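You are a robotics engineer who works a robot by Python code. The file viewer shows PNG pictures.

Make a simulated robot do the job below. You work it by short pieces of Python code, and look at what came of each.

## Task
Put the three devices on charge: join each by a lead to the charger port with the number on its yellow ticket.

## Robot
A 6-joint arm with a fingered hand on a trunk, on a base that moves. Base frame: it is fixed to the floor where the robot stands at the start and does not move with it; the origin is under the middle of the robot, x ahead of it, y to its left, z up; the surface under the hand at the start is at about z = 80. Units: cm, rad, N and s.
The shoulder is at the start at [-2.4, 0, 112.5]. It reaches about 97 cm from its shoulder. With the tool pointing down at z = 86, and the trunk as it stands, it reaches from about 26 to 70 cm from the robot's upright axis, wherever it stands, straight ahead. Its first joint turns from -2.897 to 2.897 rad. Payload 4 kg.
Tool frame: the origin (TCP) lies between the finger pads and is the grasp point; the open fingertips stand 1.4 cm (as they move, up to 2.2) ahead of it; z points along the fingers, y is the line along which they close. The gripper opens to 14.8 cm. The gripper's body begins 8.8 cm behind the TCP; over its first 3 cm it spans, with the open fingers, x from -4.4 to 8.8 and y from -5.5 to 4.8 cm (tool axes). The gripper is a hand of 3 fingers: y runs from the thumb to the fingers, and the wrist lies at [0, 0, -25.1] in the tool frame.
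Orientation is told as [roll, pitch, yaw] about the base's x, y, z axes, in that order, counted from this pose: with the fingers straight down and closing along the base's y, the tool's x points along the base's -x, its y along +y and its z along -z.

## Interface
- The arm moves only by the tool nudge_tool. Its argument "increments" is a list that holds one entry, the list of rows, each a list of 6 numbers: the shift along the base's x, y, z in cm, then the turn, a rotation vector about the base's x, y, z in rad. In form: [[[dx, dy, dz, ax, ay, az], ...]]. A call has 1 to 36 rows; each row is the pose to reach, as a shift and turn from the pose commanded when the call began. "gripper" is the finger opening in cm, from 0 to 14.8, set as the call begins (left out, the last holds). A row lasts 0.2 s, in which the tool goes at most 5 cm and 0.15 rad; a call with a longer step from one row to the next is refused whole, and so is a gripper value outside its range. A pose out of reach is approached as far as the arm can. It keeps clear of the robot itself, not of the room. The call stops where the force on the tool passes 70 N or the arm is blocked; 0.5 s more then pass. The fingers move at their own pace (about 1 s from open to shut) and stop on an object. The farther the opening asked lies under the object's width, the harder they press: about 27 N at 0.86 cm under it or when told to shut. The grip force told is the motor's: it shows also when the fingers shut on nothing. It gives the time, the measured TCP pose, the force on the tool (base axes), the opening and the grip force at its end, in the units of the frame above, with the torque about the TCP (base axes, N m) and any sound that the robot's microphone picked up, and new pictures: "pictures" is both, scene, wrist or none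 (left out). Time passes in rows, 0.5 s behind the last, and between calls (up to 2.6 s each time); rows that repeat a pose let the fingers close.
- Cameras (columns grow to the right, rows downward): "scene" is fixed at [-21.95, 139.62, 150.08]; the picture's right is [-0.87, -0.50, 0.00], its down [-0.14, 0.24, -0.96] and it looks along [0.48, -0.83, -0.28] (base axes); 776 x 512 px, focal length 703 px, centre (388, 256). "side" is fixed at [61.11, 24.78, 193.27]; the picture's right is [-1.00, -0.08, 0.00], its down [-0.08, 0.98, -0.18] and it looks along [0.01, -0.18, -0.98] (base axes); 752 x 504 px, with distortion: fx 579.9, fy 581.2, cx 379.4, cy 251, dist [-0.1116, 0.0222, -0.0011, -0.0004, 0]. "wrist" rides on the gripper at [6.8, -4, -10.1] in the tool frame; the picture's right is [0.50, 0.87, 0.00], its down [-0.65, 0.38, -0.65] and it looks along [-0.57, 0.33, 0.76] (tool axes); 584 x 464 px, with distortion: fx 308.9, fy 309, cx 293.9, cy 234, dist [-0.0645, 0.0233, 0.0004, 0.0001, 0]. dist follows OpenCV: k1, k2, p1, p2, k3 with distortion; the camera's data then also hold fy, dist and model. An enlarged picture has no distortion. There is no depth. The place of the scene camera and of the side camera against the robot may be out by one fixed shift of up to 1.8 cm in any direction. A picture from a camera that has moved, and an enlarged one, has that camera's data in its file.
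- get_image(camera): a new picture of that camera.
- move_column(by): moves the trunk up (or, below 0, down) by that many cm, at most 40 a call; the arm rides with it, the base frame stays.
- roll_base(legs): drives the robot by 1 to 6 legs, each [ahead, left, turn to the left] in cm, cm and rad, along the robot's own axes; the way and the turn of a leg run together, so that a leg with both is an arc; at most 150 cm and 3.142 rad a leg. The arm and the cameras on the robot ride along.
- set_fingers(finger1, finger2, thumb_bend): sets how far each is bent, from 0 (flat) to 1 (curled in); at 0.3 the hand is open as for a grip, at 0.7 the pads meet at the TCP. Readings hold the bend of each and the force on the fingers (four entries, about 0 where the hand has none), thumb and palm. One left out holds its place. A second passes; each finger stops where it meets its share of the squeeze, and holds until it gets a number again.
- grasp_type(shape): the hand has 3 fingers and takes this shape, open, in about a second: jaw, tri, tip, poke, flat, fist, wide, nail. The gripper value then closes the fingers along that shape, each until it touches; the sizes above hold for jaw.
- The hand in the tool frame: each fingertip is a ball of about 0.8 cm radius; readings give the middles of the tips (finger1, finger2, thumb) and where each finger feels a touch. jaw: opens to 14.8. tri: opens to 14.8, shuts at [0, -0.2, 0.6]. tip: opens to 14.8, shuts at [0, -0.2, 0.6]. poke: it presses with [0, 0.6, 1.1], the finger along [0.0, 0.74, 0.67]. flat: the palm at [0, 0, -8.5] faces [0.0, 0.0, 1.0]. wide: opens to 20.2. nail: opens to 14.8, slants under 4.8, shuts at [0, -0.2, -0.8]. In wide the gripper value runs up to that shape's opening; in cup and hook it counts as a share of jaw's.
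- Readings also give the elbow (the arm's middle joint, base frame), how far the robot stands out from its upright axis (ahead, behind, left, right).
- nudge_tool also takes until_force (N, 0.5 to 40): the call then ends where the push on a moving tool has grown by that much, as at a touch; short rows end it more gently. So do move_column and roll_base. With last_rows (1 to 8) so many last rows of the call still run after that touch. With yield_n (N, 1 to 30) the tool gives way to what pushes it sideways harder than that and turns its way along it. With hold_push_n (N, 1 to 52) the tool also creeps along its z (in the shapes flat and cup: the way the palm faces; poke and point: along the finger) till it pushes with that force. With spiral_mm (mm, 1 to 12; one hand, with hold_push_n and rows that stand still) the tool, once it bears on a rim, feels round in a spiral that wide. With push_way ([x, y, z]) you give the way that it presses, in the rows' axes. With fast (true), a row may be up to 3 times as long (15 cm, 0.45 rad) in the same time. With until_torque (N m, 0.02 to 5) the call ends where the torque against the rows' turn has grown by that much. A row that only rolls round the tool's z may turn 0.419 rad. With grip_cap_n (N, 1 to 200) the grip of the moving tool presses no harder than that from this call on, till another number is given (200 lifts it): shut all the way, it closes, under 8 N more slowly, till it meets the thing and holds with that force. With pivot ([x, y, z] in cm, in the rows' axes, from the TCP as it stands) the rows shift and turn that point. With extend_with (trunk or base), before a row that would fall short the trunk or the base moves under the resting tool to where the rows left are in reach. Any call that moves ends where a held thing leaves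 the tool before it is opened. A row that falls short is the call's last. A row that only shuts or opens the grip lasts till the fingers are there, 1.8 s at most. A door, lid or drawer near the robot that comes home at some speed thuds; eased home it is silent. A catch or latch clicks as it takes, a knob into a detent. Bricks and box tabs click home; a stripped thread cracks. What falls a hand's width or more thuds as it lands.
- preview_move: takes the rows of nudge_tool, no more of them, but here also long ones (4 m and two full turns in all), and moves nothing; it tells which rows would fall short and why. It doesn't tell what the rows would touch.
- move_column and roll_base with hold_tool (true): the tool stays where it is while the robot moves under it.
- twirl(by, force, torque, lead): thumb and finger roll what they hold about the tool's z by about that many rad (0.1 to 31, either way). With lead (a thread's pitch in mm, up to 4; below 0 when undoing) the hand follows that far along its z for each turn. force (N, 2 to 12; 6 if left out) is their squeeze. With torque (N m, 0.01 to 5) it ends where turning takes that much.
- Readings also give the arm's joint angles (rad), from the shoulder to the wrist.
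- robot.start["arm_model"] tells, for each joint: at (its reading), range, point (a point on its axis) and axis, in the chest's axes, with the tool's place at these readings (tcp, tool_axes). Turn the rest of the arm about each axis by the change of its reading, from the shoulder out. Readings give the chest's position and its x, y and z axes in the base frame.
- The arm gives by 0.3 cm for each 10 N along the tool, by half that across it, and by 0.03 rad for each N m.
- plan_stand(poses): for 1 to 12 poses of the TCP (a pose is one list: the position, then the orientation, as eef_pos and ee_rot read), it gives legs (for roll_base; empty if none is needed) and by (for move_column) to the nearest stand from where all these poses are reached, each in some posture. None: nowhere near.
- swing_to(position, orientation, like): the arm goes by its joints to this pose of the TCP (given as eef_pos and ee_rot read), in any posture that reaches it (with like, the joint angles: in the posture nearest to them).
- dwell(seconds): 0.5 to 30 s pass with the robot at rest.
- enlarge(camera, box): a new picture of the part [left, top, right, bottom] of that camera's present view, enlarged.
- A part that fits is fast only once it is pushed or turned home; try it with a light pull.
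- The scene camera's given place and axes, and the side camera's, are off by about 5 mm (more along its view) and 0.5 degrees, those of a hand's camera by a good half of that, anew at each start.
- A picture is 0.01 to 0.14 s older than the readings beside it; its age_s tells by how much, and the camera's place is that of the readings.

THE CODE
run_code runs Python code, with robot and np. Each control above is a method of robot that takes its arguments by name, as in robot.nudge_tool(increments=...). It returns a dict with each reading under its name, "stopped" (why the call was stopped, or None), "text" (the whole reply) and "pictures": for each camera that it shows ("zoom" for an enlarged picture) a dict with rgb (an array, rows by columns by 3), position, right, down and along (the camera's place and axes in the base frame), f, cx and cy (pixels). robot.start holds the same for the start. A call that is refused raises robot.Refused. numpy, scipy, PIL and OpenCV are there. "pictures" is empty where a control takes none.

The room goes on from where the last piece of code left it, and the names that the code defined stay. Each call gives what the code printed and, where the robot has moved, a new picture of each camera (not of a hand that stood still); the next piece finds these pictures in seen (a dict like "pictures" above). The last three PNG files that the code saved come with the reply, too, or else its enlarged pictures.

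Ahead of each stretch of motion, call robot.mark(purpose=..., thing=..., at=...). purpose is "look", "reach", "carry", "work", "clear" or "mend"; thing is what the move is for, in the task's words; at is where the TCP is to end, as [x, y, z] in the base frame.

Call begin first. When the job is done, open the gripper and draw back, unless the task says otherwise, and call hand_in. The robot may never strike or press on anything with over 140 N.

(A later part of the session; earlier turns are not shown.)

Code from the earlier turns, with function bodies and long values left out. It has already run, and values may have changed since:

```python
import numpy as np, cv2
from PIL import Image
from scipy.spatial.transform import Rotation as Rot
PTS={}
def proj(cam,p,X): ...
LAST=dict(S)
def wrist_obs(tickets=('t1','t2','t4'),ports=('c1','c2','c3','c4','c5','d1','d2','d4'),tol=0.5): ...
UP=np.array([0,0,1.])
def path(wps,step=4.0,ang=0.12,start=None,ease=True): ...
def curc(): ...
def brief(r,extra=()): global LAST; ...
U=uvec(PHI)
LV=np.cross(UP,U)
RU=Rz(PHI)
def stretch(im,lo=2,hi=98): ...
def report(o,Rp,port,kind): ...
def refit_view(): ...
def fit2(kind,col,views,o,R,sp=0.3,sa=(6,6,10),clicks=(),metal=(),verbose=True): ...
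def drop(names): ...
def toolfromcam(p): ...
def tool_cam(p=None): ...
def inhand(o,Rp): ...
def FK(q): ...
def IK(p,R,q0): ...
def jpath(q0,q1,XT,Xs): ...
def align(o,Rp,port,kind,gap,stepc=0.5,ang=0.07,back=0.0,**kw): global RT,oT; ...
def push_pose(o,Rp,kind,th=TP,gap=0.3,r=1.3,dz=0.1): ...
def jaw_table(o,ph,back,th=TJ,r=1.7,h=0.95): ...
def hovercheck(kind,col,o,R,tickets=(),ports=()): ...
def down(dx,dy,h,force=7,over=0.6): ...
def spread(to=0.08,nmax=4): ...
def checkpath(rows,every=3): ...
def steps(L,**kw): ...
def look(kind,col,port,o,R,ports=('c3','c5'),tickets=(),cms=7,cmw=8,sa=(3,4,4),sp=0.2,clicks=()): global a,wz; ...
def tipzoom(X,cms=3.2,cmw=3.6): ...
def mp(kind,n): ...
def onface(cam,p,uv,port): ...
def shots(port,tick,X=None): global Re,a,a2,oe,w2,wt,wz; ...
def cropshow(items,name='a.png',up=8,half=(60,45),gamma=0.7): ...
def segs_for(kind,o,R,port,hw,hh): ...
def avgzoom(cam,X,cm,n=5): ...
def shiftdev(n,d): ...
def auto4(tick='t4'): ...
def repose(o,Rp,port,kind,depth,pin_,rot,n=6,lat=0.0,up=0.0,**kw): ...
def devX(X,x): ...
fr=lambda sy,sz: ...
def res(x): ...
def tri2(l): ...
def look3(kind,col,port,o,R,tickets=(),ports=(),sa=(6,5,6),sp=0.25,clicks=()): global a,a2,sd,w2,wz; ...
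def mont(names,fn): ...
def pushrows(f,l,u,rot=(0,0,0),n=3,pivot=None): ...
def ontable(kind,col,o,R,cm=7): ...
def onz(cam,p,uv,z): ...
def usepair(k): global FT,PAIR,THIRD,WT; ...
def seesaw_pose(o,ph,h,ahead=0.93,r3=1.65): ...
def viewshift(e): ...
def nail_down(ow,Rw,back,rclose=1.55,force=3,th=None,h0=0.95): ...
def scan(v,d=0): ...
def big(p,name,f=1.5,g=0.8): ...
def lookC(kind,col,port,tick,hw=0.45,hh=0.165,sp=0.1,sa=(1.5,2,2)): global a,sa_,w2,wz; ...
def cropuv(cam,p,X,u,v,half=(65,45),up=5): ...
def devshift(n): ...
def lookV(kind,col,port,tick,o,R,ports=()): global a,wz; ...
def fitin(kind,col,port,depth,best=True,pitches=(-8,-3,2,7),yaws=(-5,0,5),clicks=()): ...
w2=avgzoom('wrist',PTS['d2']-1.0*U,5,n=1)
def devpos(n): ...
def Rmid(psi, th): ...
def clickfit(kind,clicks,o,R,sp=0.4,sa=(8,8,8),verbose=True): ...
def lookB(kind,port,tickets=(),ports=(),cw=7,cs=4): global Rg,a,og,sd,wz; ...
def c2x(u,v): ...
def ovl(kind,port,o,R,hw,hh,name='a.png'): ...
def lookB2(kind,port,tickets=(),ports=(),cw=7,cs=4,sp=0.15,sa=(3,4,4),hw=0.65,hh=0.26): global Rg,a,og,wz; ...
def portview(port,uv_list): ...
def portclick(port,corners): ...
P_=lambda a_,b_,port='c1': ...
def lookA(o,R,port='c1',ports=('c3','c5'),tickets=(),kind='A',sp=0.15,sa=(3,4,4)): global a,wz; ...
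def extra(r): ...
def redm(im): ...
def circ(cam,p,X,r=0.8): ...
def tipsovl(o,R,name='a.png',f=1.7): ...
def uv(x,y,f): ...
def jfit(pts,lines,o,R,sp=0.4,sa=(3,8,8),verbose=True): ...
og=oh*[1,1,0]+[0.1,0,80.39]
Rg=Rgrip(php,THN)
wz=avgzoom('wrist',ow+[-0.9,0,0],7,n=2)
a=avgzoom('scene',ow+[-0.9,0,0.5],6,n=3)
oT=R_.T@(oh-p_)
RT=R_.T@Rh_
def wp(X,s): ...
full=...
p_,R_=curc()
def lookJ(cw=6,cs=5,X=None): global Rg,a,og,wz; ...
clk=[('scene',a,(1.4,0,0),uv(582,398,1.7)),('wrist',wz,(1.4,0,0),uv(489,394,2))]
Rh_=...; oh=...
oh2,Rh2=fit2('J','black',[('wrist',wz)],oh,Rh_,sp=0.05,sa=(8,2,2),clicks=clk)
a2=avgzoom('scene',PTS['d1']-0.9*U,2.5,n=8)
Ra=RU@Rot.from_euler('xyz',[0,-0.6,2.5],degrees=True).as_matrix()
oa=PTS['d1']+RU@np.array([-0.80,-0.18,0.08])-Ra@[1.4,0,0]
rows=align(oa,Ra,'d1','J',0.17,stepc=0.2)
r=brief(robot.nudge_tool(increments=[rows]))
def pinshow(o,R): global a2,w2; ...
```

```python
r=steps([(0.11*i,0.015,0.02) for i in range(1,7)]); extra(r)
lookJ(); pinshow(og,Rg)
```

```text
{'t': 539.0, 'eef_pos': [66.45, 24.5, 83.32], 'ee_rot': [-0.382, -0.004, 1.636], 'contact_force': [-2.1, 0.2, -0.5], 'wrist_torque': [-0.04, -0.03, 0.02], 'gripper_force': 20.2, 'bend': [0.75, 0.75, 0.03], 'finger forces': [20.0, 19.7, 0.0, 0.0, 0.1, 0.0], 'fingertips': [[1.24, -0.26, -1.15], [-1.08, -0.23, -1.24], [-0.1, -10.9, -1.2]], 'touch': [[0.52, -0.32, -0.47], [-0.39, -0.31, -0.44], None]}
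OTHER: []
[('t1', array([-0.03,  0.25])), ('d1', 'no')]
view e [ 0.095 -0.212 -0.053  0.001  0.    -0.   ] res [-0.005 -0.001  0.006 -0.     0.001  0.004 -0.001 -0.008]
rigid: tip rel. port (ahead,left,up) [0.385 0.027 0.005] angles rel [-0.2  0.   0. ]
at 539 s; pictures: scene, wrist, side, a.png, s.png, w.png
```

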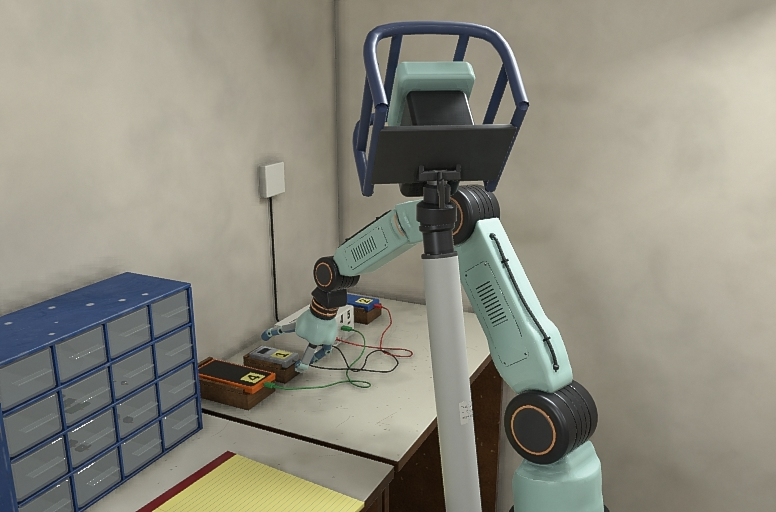

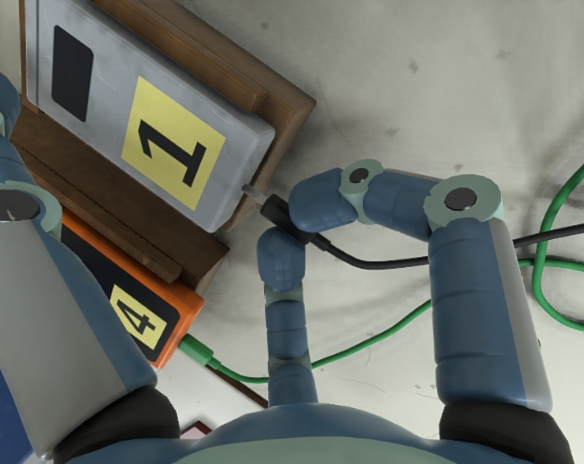

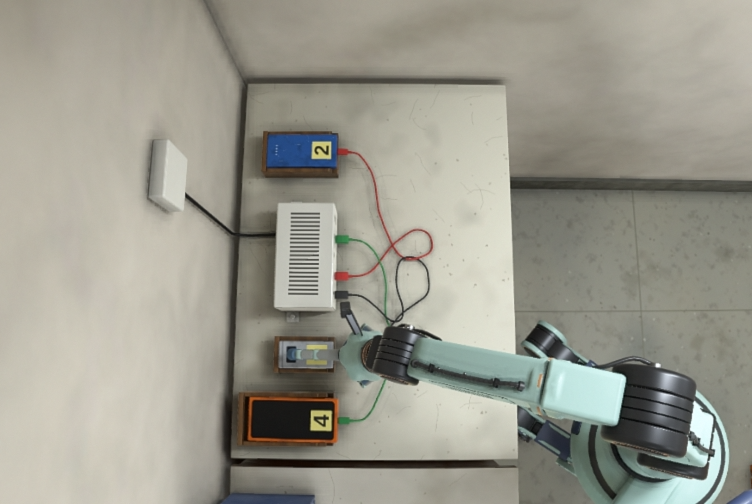

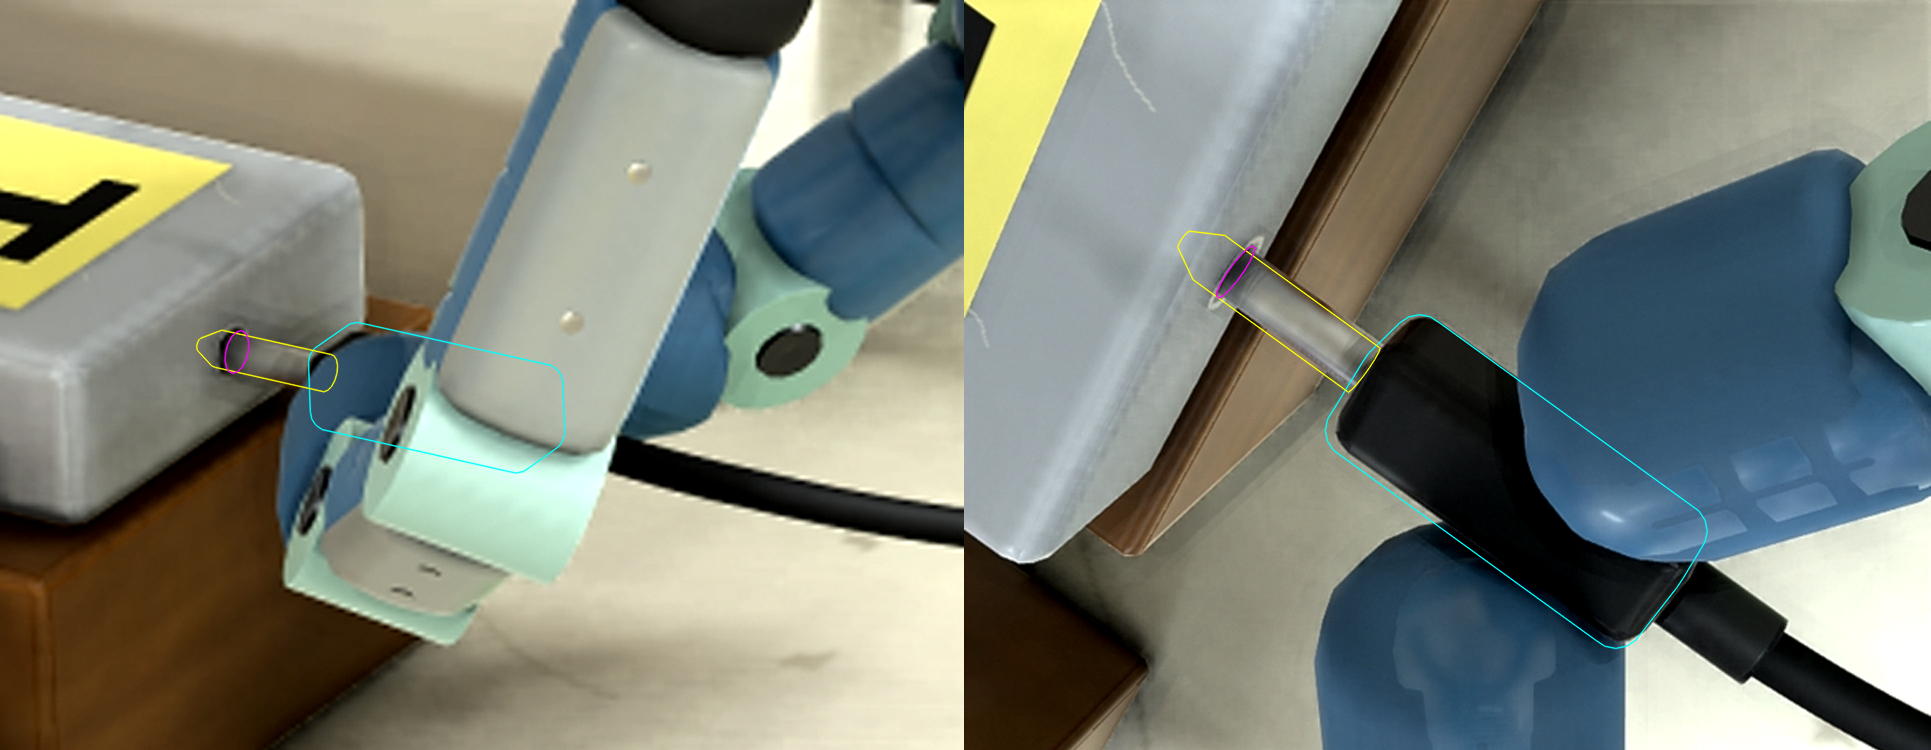

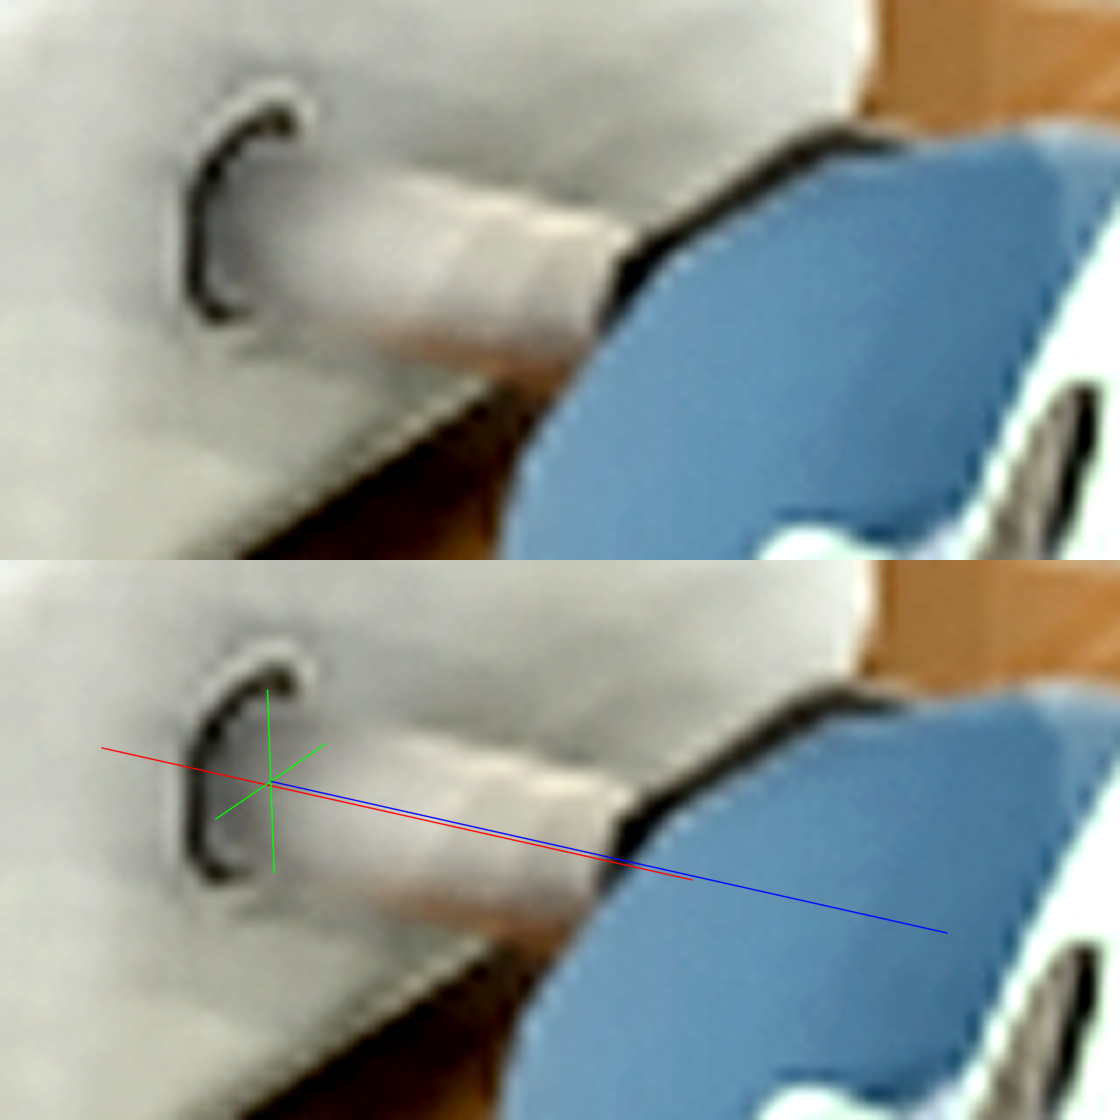

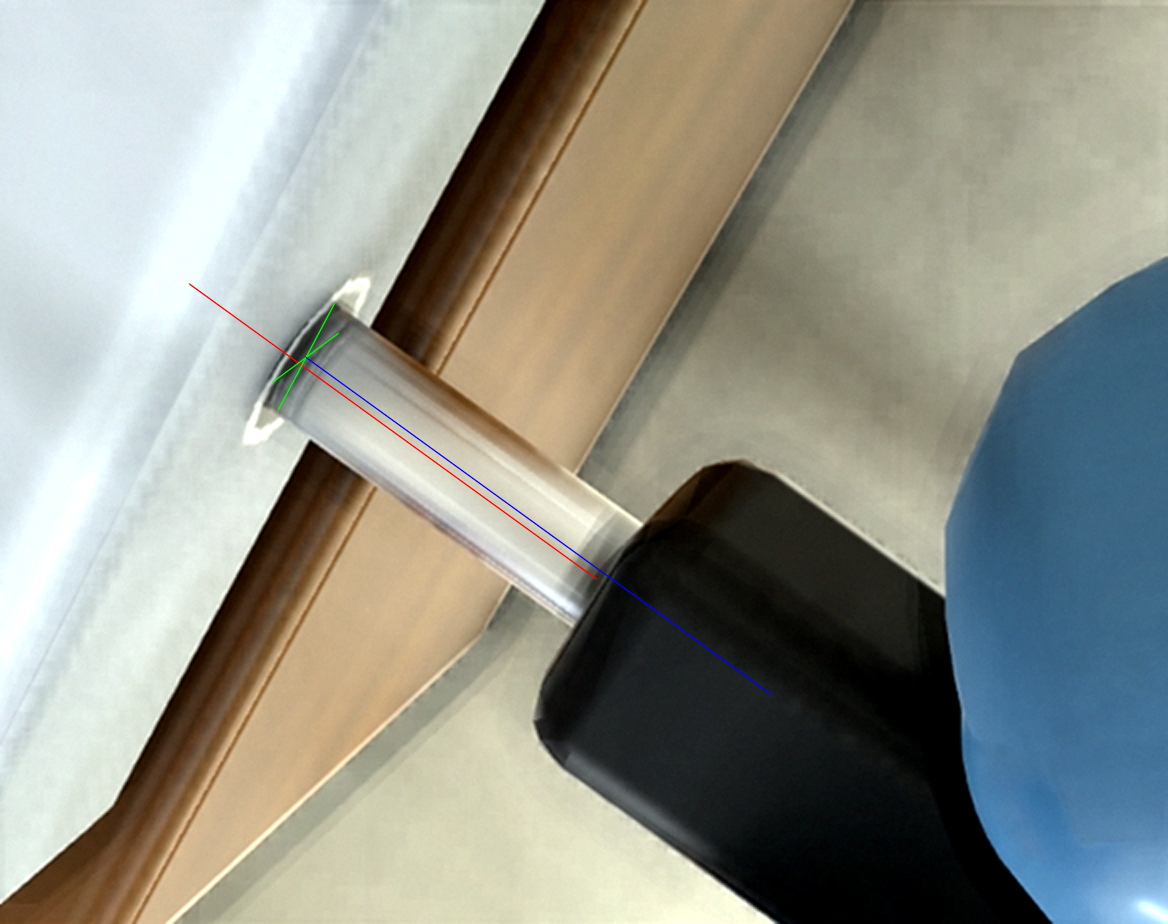

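```python
r=steps([(0.12*i,0.0,0.008*i) for i in range(1,7)]); extra(r)
lookJ(); pinshow(og,Rg)
```

```text
{'t': 540.3, 'eef_pos': [66.98, 24.47, 83.45], 'ee_rot': [-0.378, -0.001, 1.638], 'contact_force': [-6.8, -0.9, -0.4], 'wrist_torque': [-0.02, -0.05, -0.02], 'gripper_force': 22.1, 'bend': [0.75, 0.75, 0.03], 'finger forces': [22.3, 21.6, 0.0, 0.0, 0.0, 0.0], 'fingertips': [[1.24, -0.26, -1.15], [-1.13, -0.29, -1.06], [-0.1, -10.9, -1.2]], 'touch': [[0.53, -0.19, -0.45], [-0.41, -0.21, -0.47], None]}
OTHER: []
[('t1', array([-0.13,  0.12])), ('d1', 'no')]
view e [-0.053 -0.188 -0.031  0.001  0.    -0.   ] res [-0.005 -0.     0.009 -0.002  0.     0.009 -0.    -0.009]
rigid: tip rel. port (ahead,left,up) [0.899 0.065 0.035] angles rel [-0.3  0.2  0.1]
at 540 s; pictures: scene, wrist, side, a.png, s.png, w.png
```

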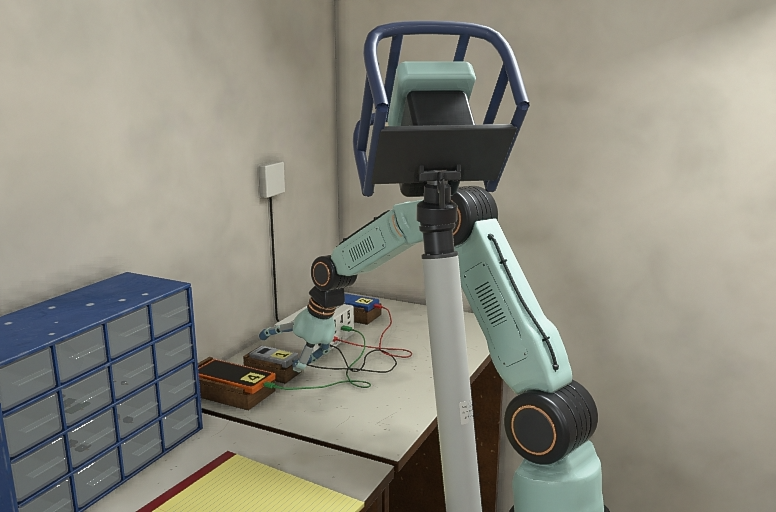

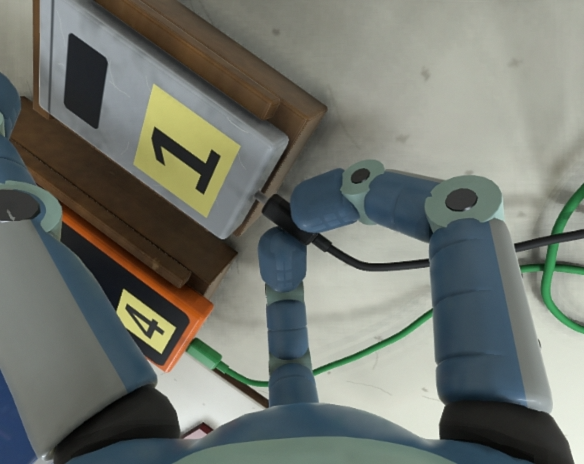

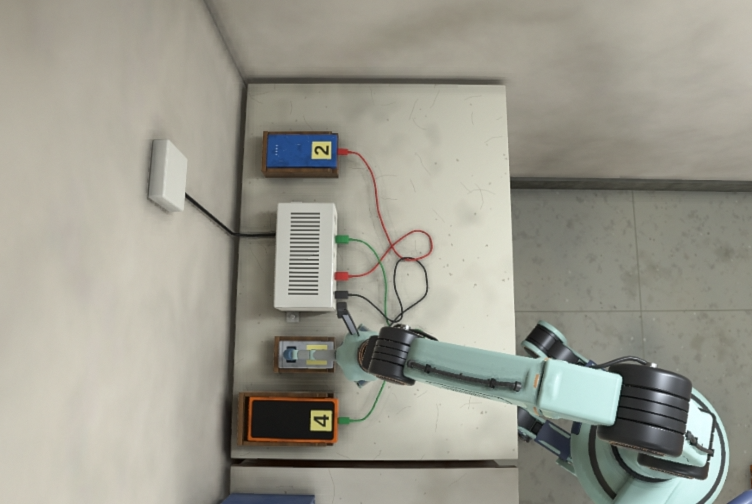

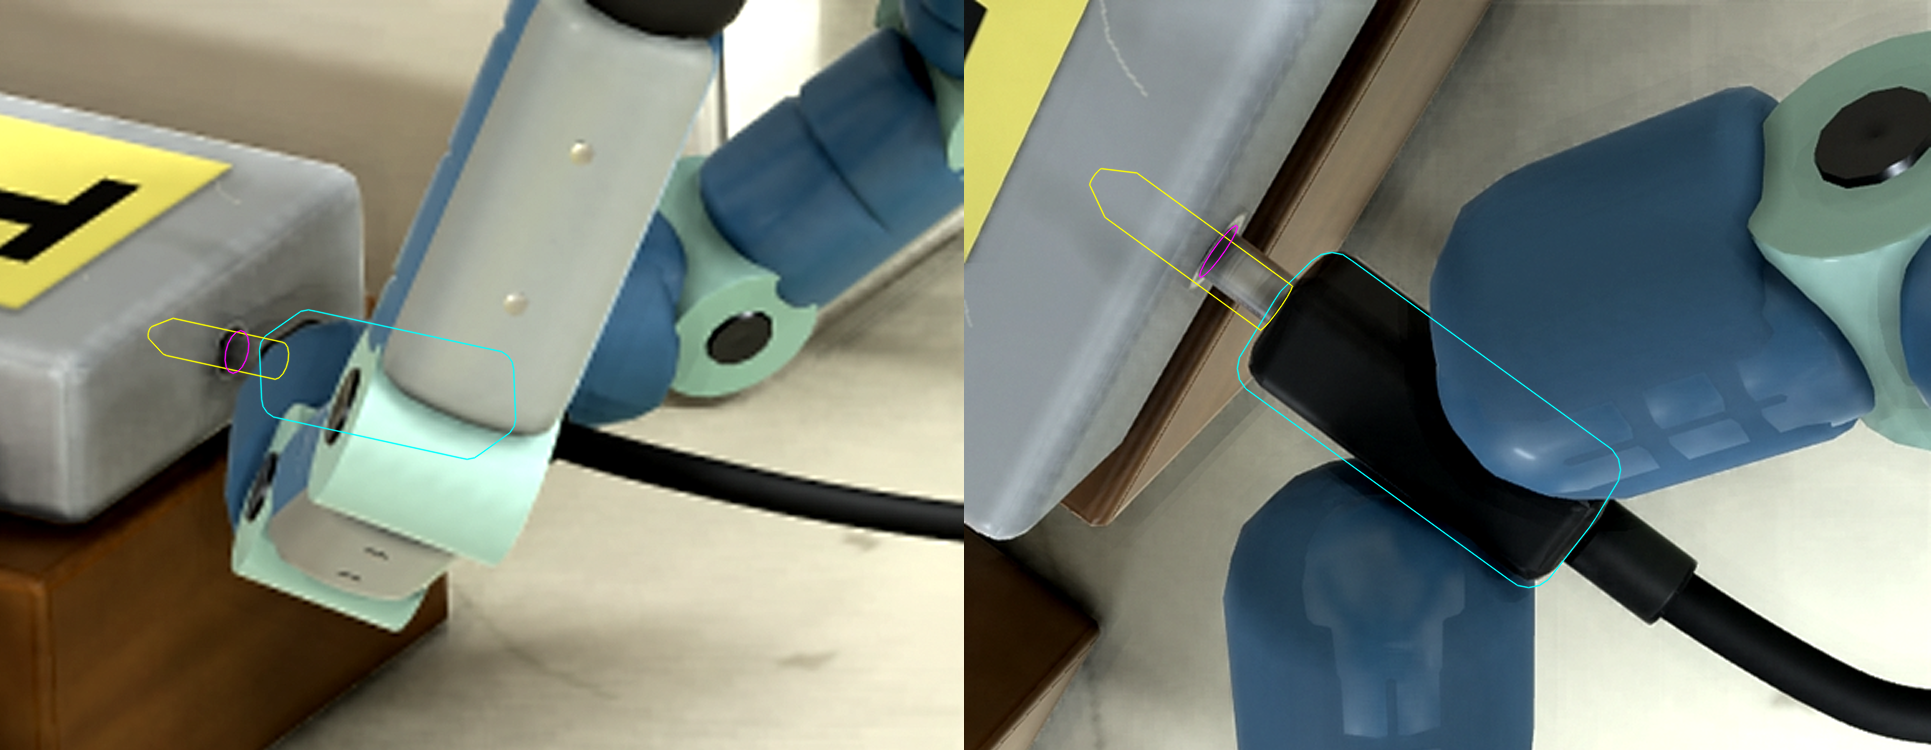

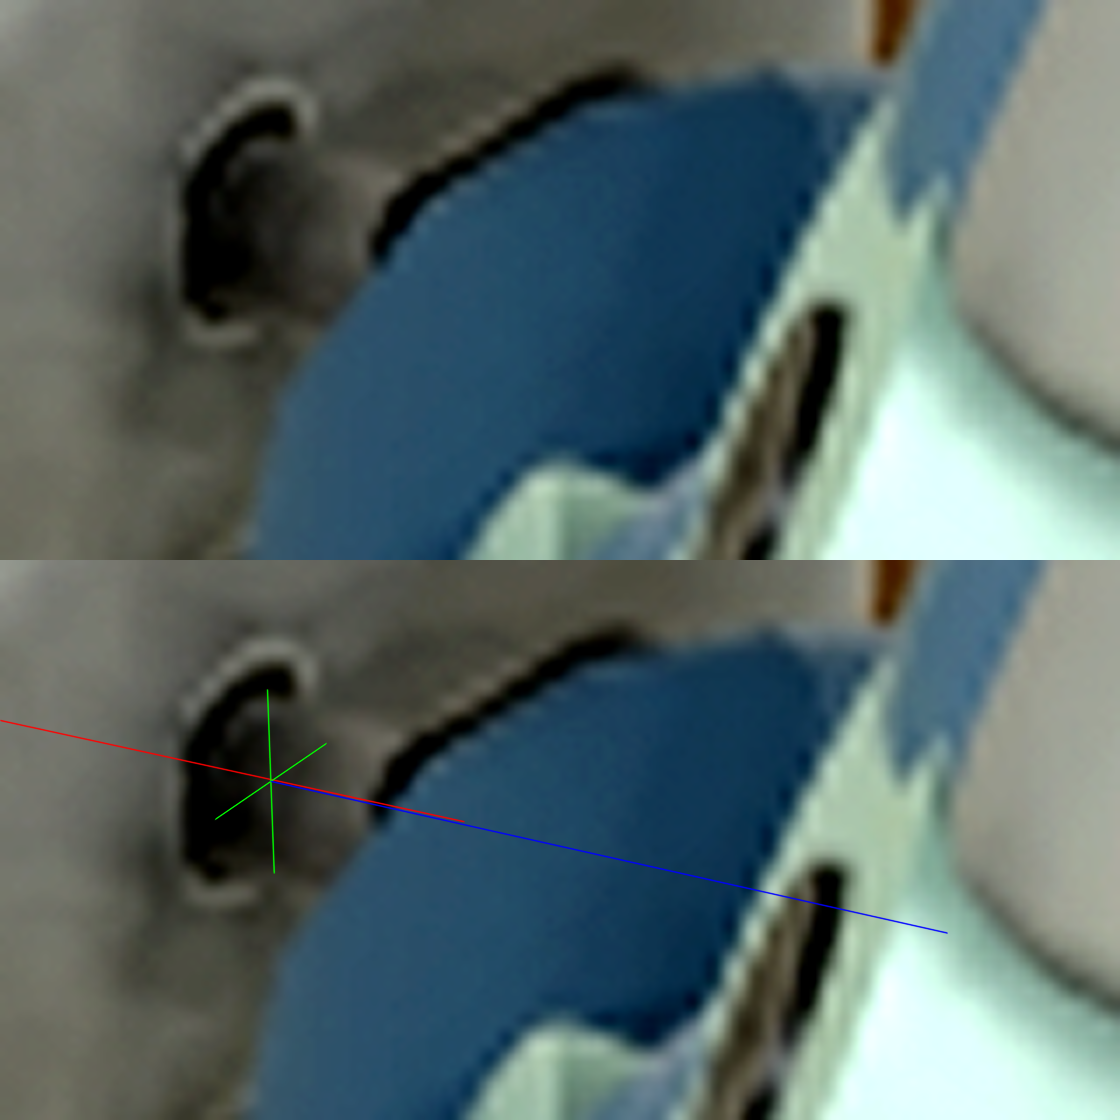

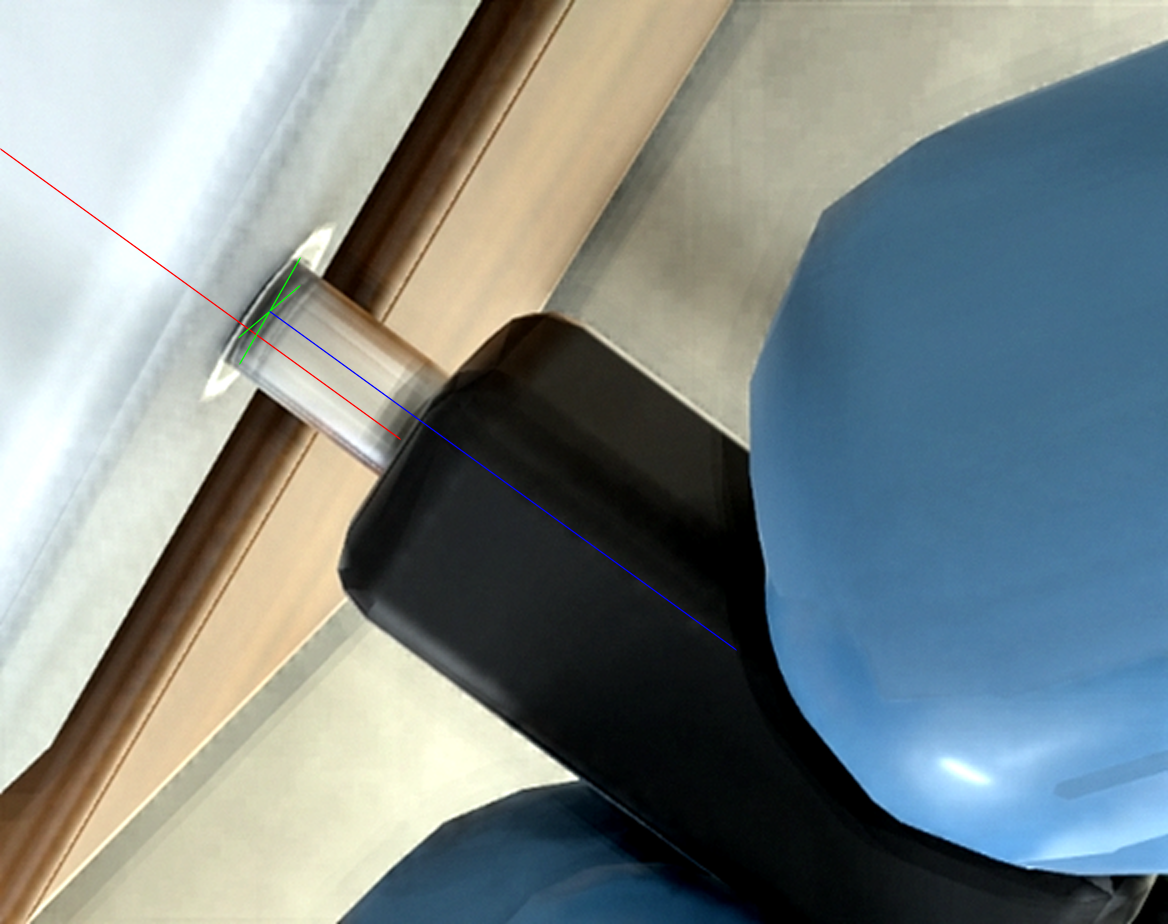

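```python
r=steps([(0.12*i,-0.006*i,0.004*i) for i in range(1,8)]); extra(r)
lookJ(); pinshow(og,Rg)
```

```text
{'t': 541.8, 'eef_pos': [67.48, 24.64, 83.47], 'ee_rot': [-0.377, -0.002, 1.634], 'contact_force': [-15.3, -1.1, 1.8], 'wrist_torque': [0.03, -0.05, 0.0], 'gripper_force': 23.9, 'bend': [0.74, 0.75, 0.02], 'finger forces': [23.6, 22.7, 0.0, 0.0, 0.0, 0.0], 'fingertips': [[1.21, 0.03, -1.0], [-1.03, -0.15, -1.12], [-0.05, -10.85, -1.19]], 'touch': [[0.57, -0.03, -0.38], [-0.48, -0.03, -0.37], None]}
OTHER: []
[('t1', array([-0.07,  0.1 ])), ('d1', 'no')]
view e [ 0.016 -0.09  -0.09   0.     0.     0.   ] res [ 0.001  0.     0.005  0.001  0.001  0.005 -0.005 -0.009]
rigid: tip rel. port (ahead,left,up) [1.416 0.046 0.1  ] angles rel [-0.3  0.3 -0.1]
at 542 s; pictures: scene, wrist, side, a.png, s.png, w.png
```

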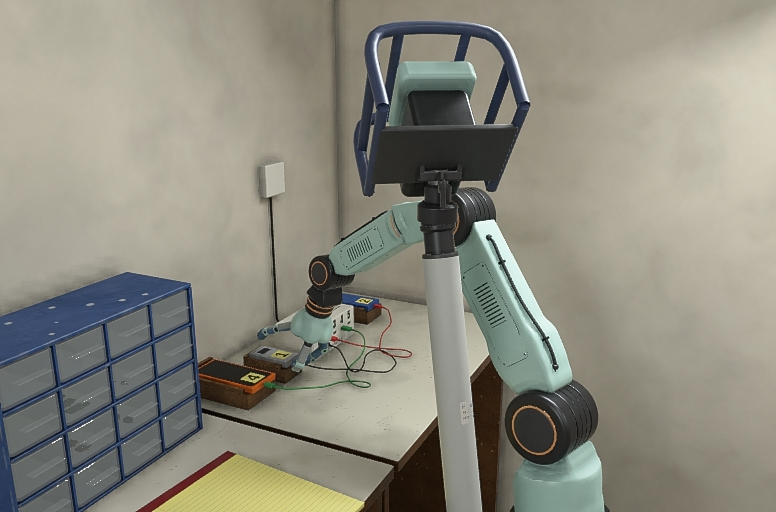

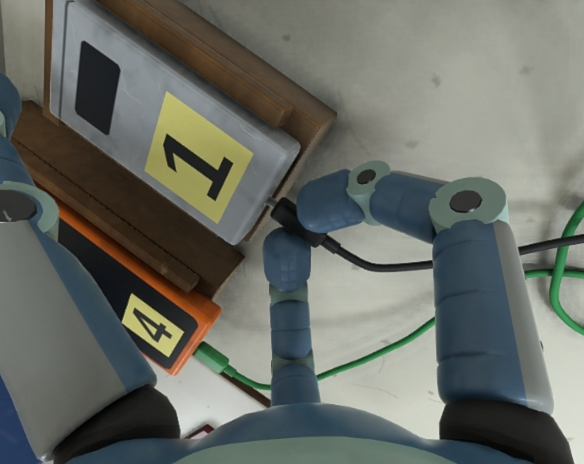

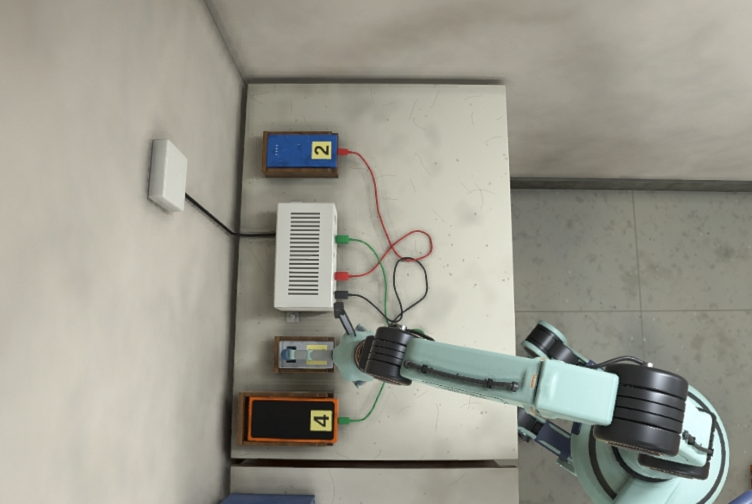

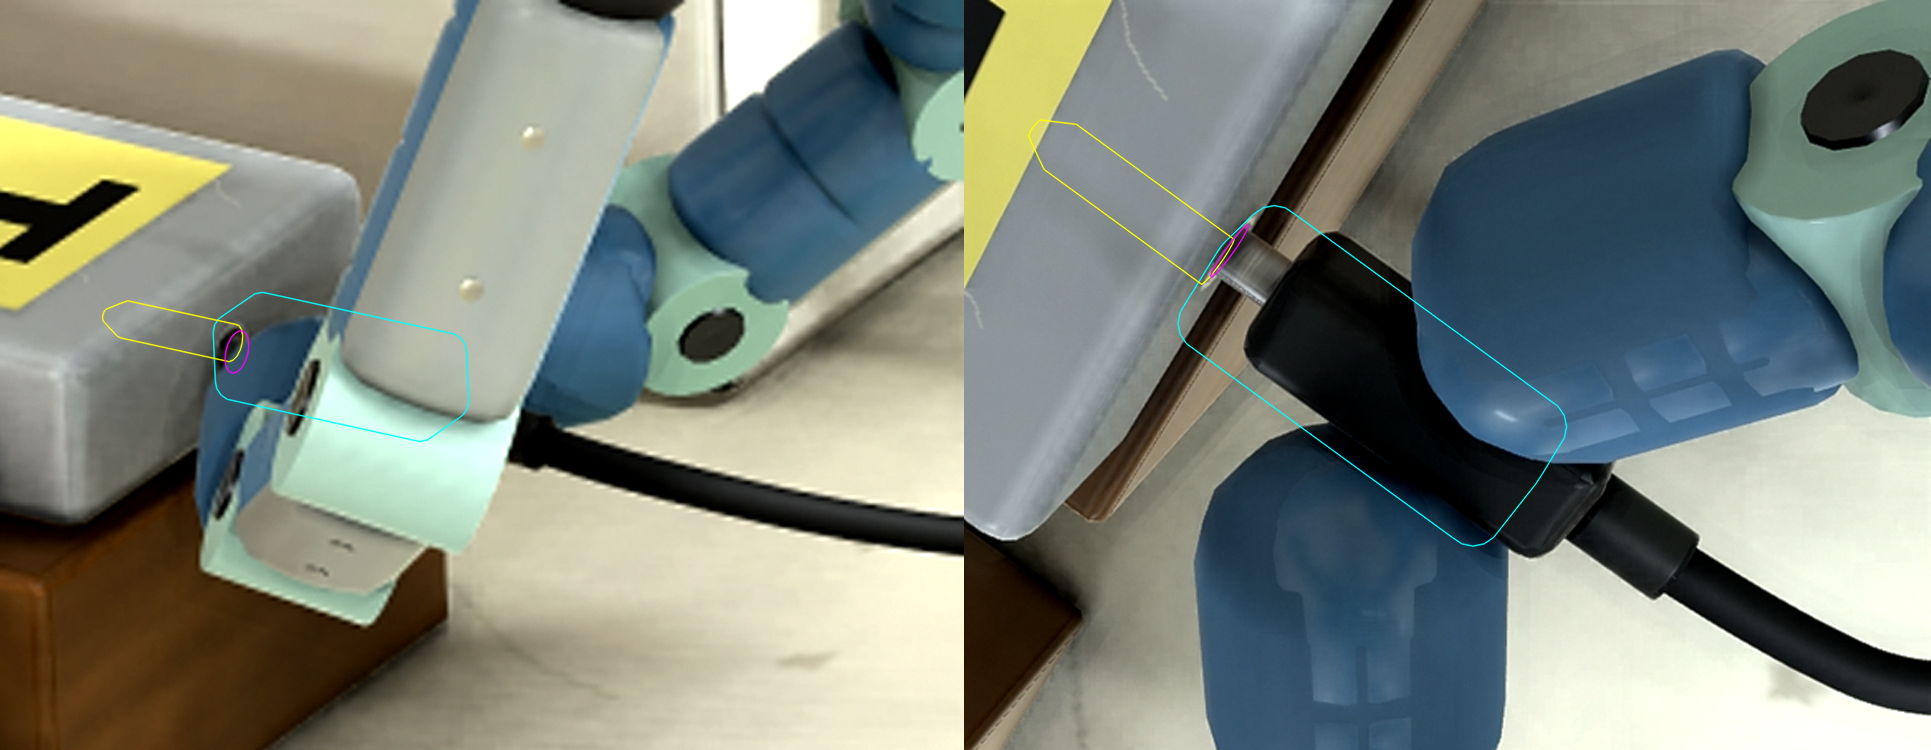

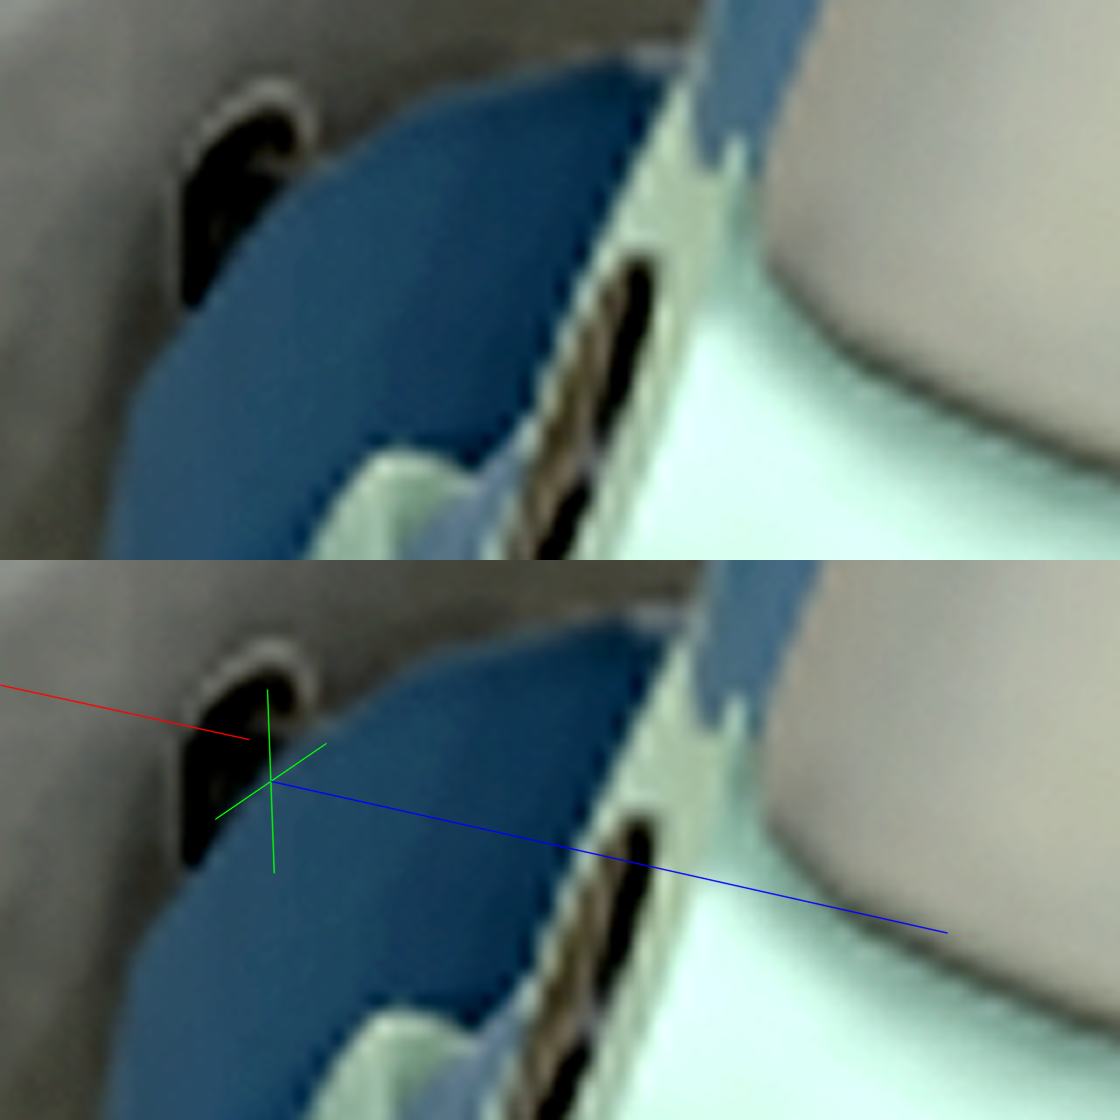

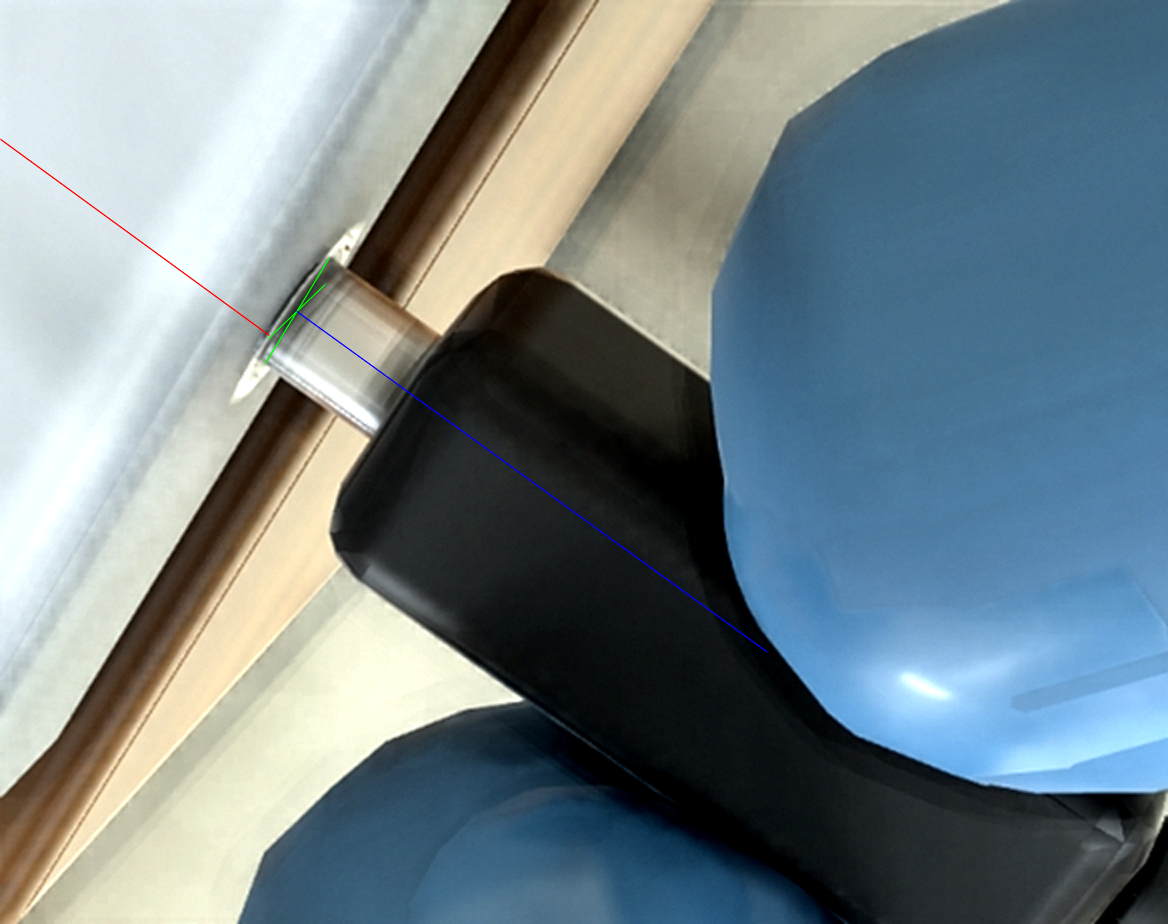

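```python
a3=avgzoom('scene',PTS['d1']-2.4*U,3.5,n=8)
P_=PTS['d1']+0.06*U
S=[([P_,P_-4.2*U],(255,0,0)),([P_-3.65*U-0.26*UP,P_-3.65*U+0.26*UP],(0,255,0))]
cropshow([('scene',a3,PTS['d1']-2.2*U,S)],name='s.png',up=4,half=(170,70))
w3=avgzoom('wrist',PTS['d1']-1.9*U,5.5,n=2)
f=2; im=cv2.resize(stretch((np.clip(w3['rgb']/255.,0,1)**0.6*255).astype(np.uint8)),None,fx=f,fy=f,interpolation=cv2.INTER_CUBIC)
for P,col in [([PTS['d1'],PTS['d1']-4.2*U],(255,0,0))]+[([PTS['d1']-x*U-0.3*LV,PTS['d1']-x*U+0.3*LV],(0,255,0)) for x in (0.4,2.8,3.55)]:
    q=(proj('wrist',w3,np.array(P))+0.5)*f-0.5; cv2.polylines(im,[np.round(q*16).astype(np.int32)],False,col,1,cv2.LINE_AA,4)
Image.fromarray(im).save('w.png')
inhand(PTS['d1']-0.43*U,RU)
```

```text
tips [[-1.52, -1.23, 0.13], [-1.37, 1.01, 0.32], [8.54, -0.1, 4.31]]
touch [[-1.23, -0.59, -0.42], [-1.22, 0.46, -0.43]]
hand rel [  0.1 -21.6  -0.7]
at 542 s; pictures: s.png, w.png
```

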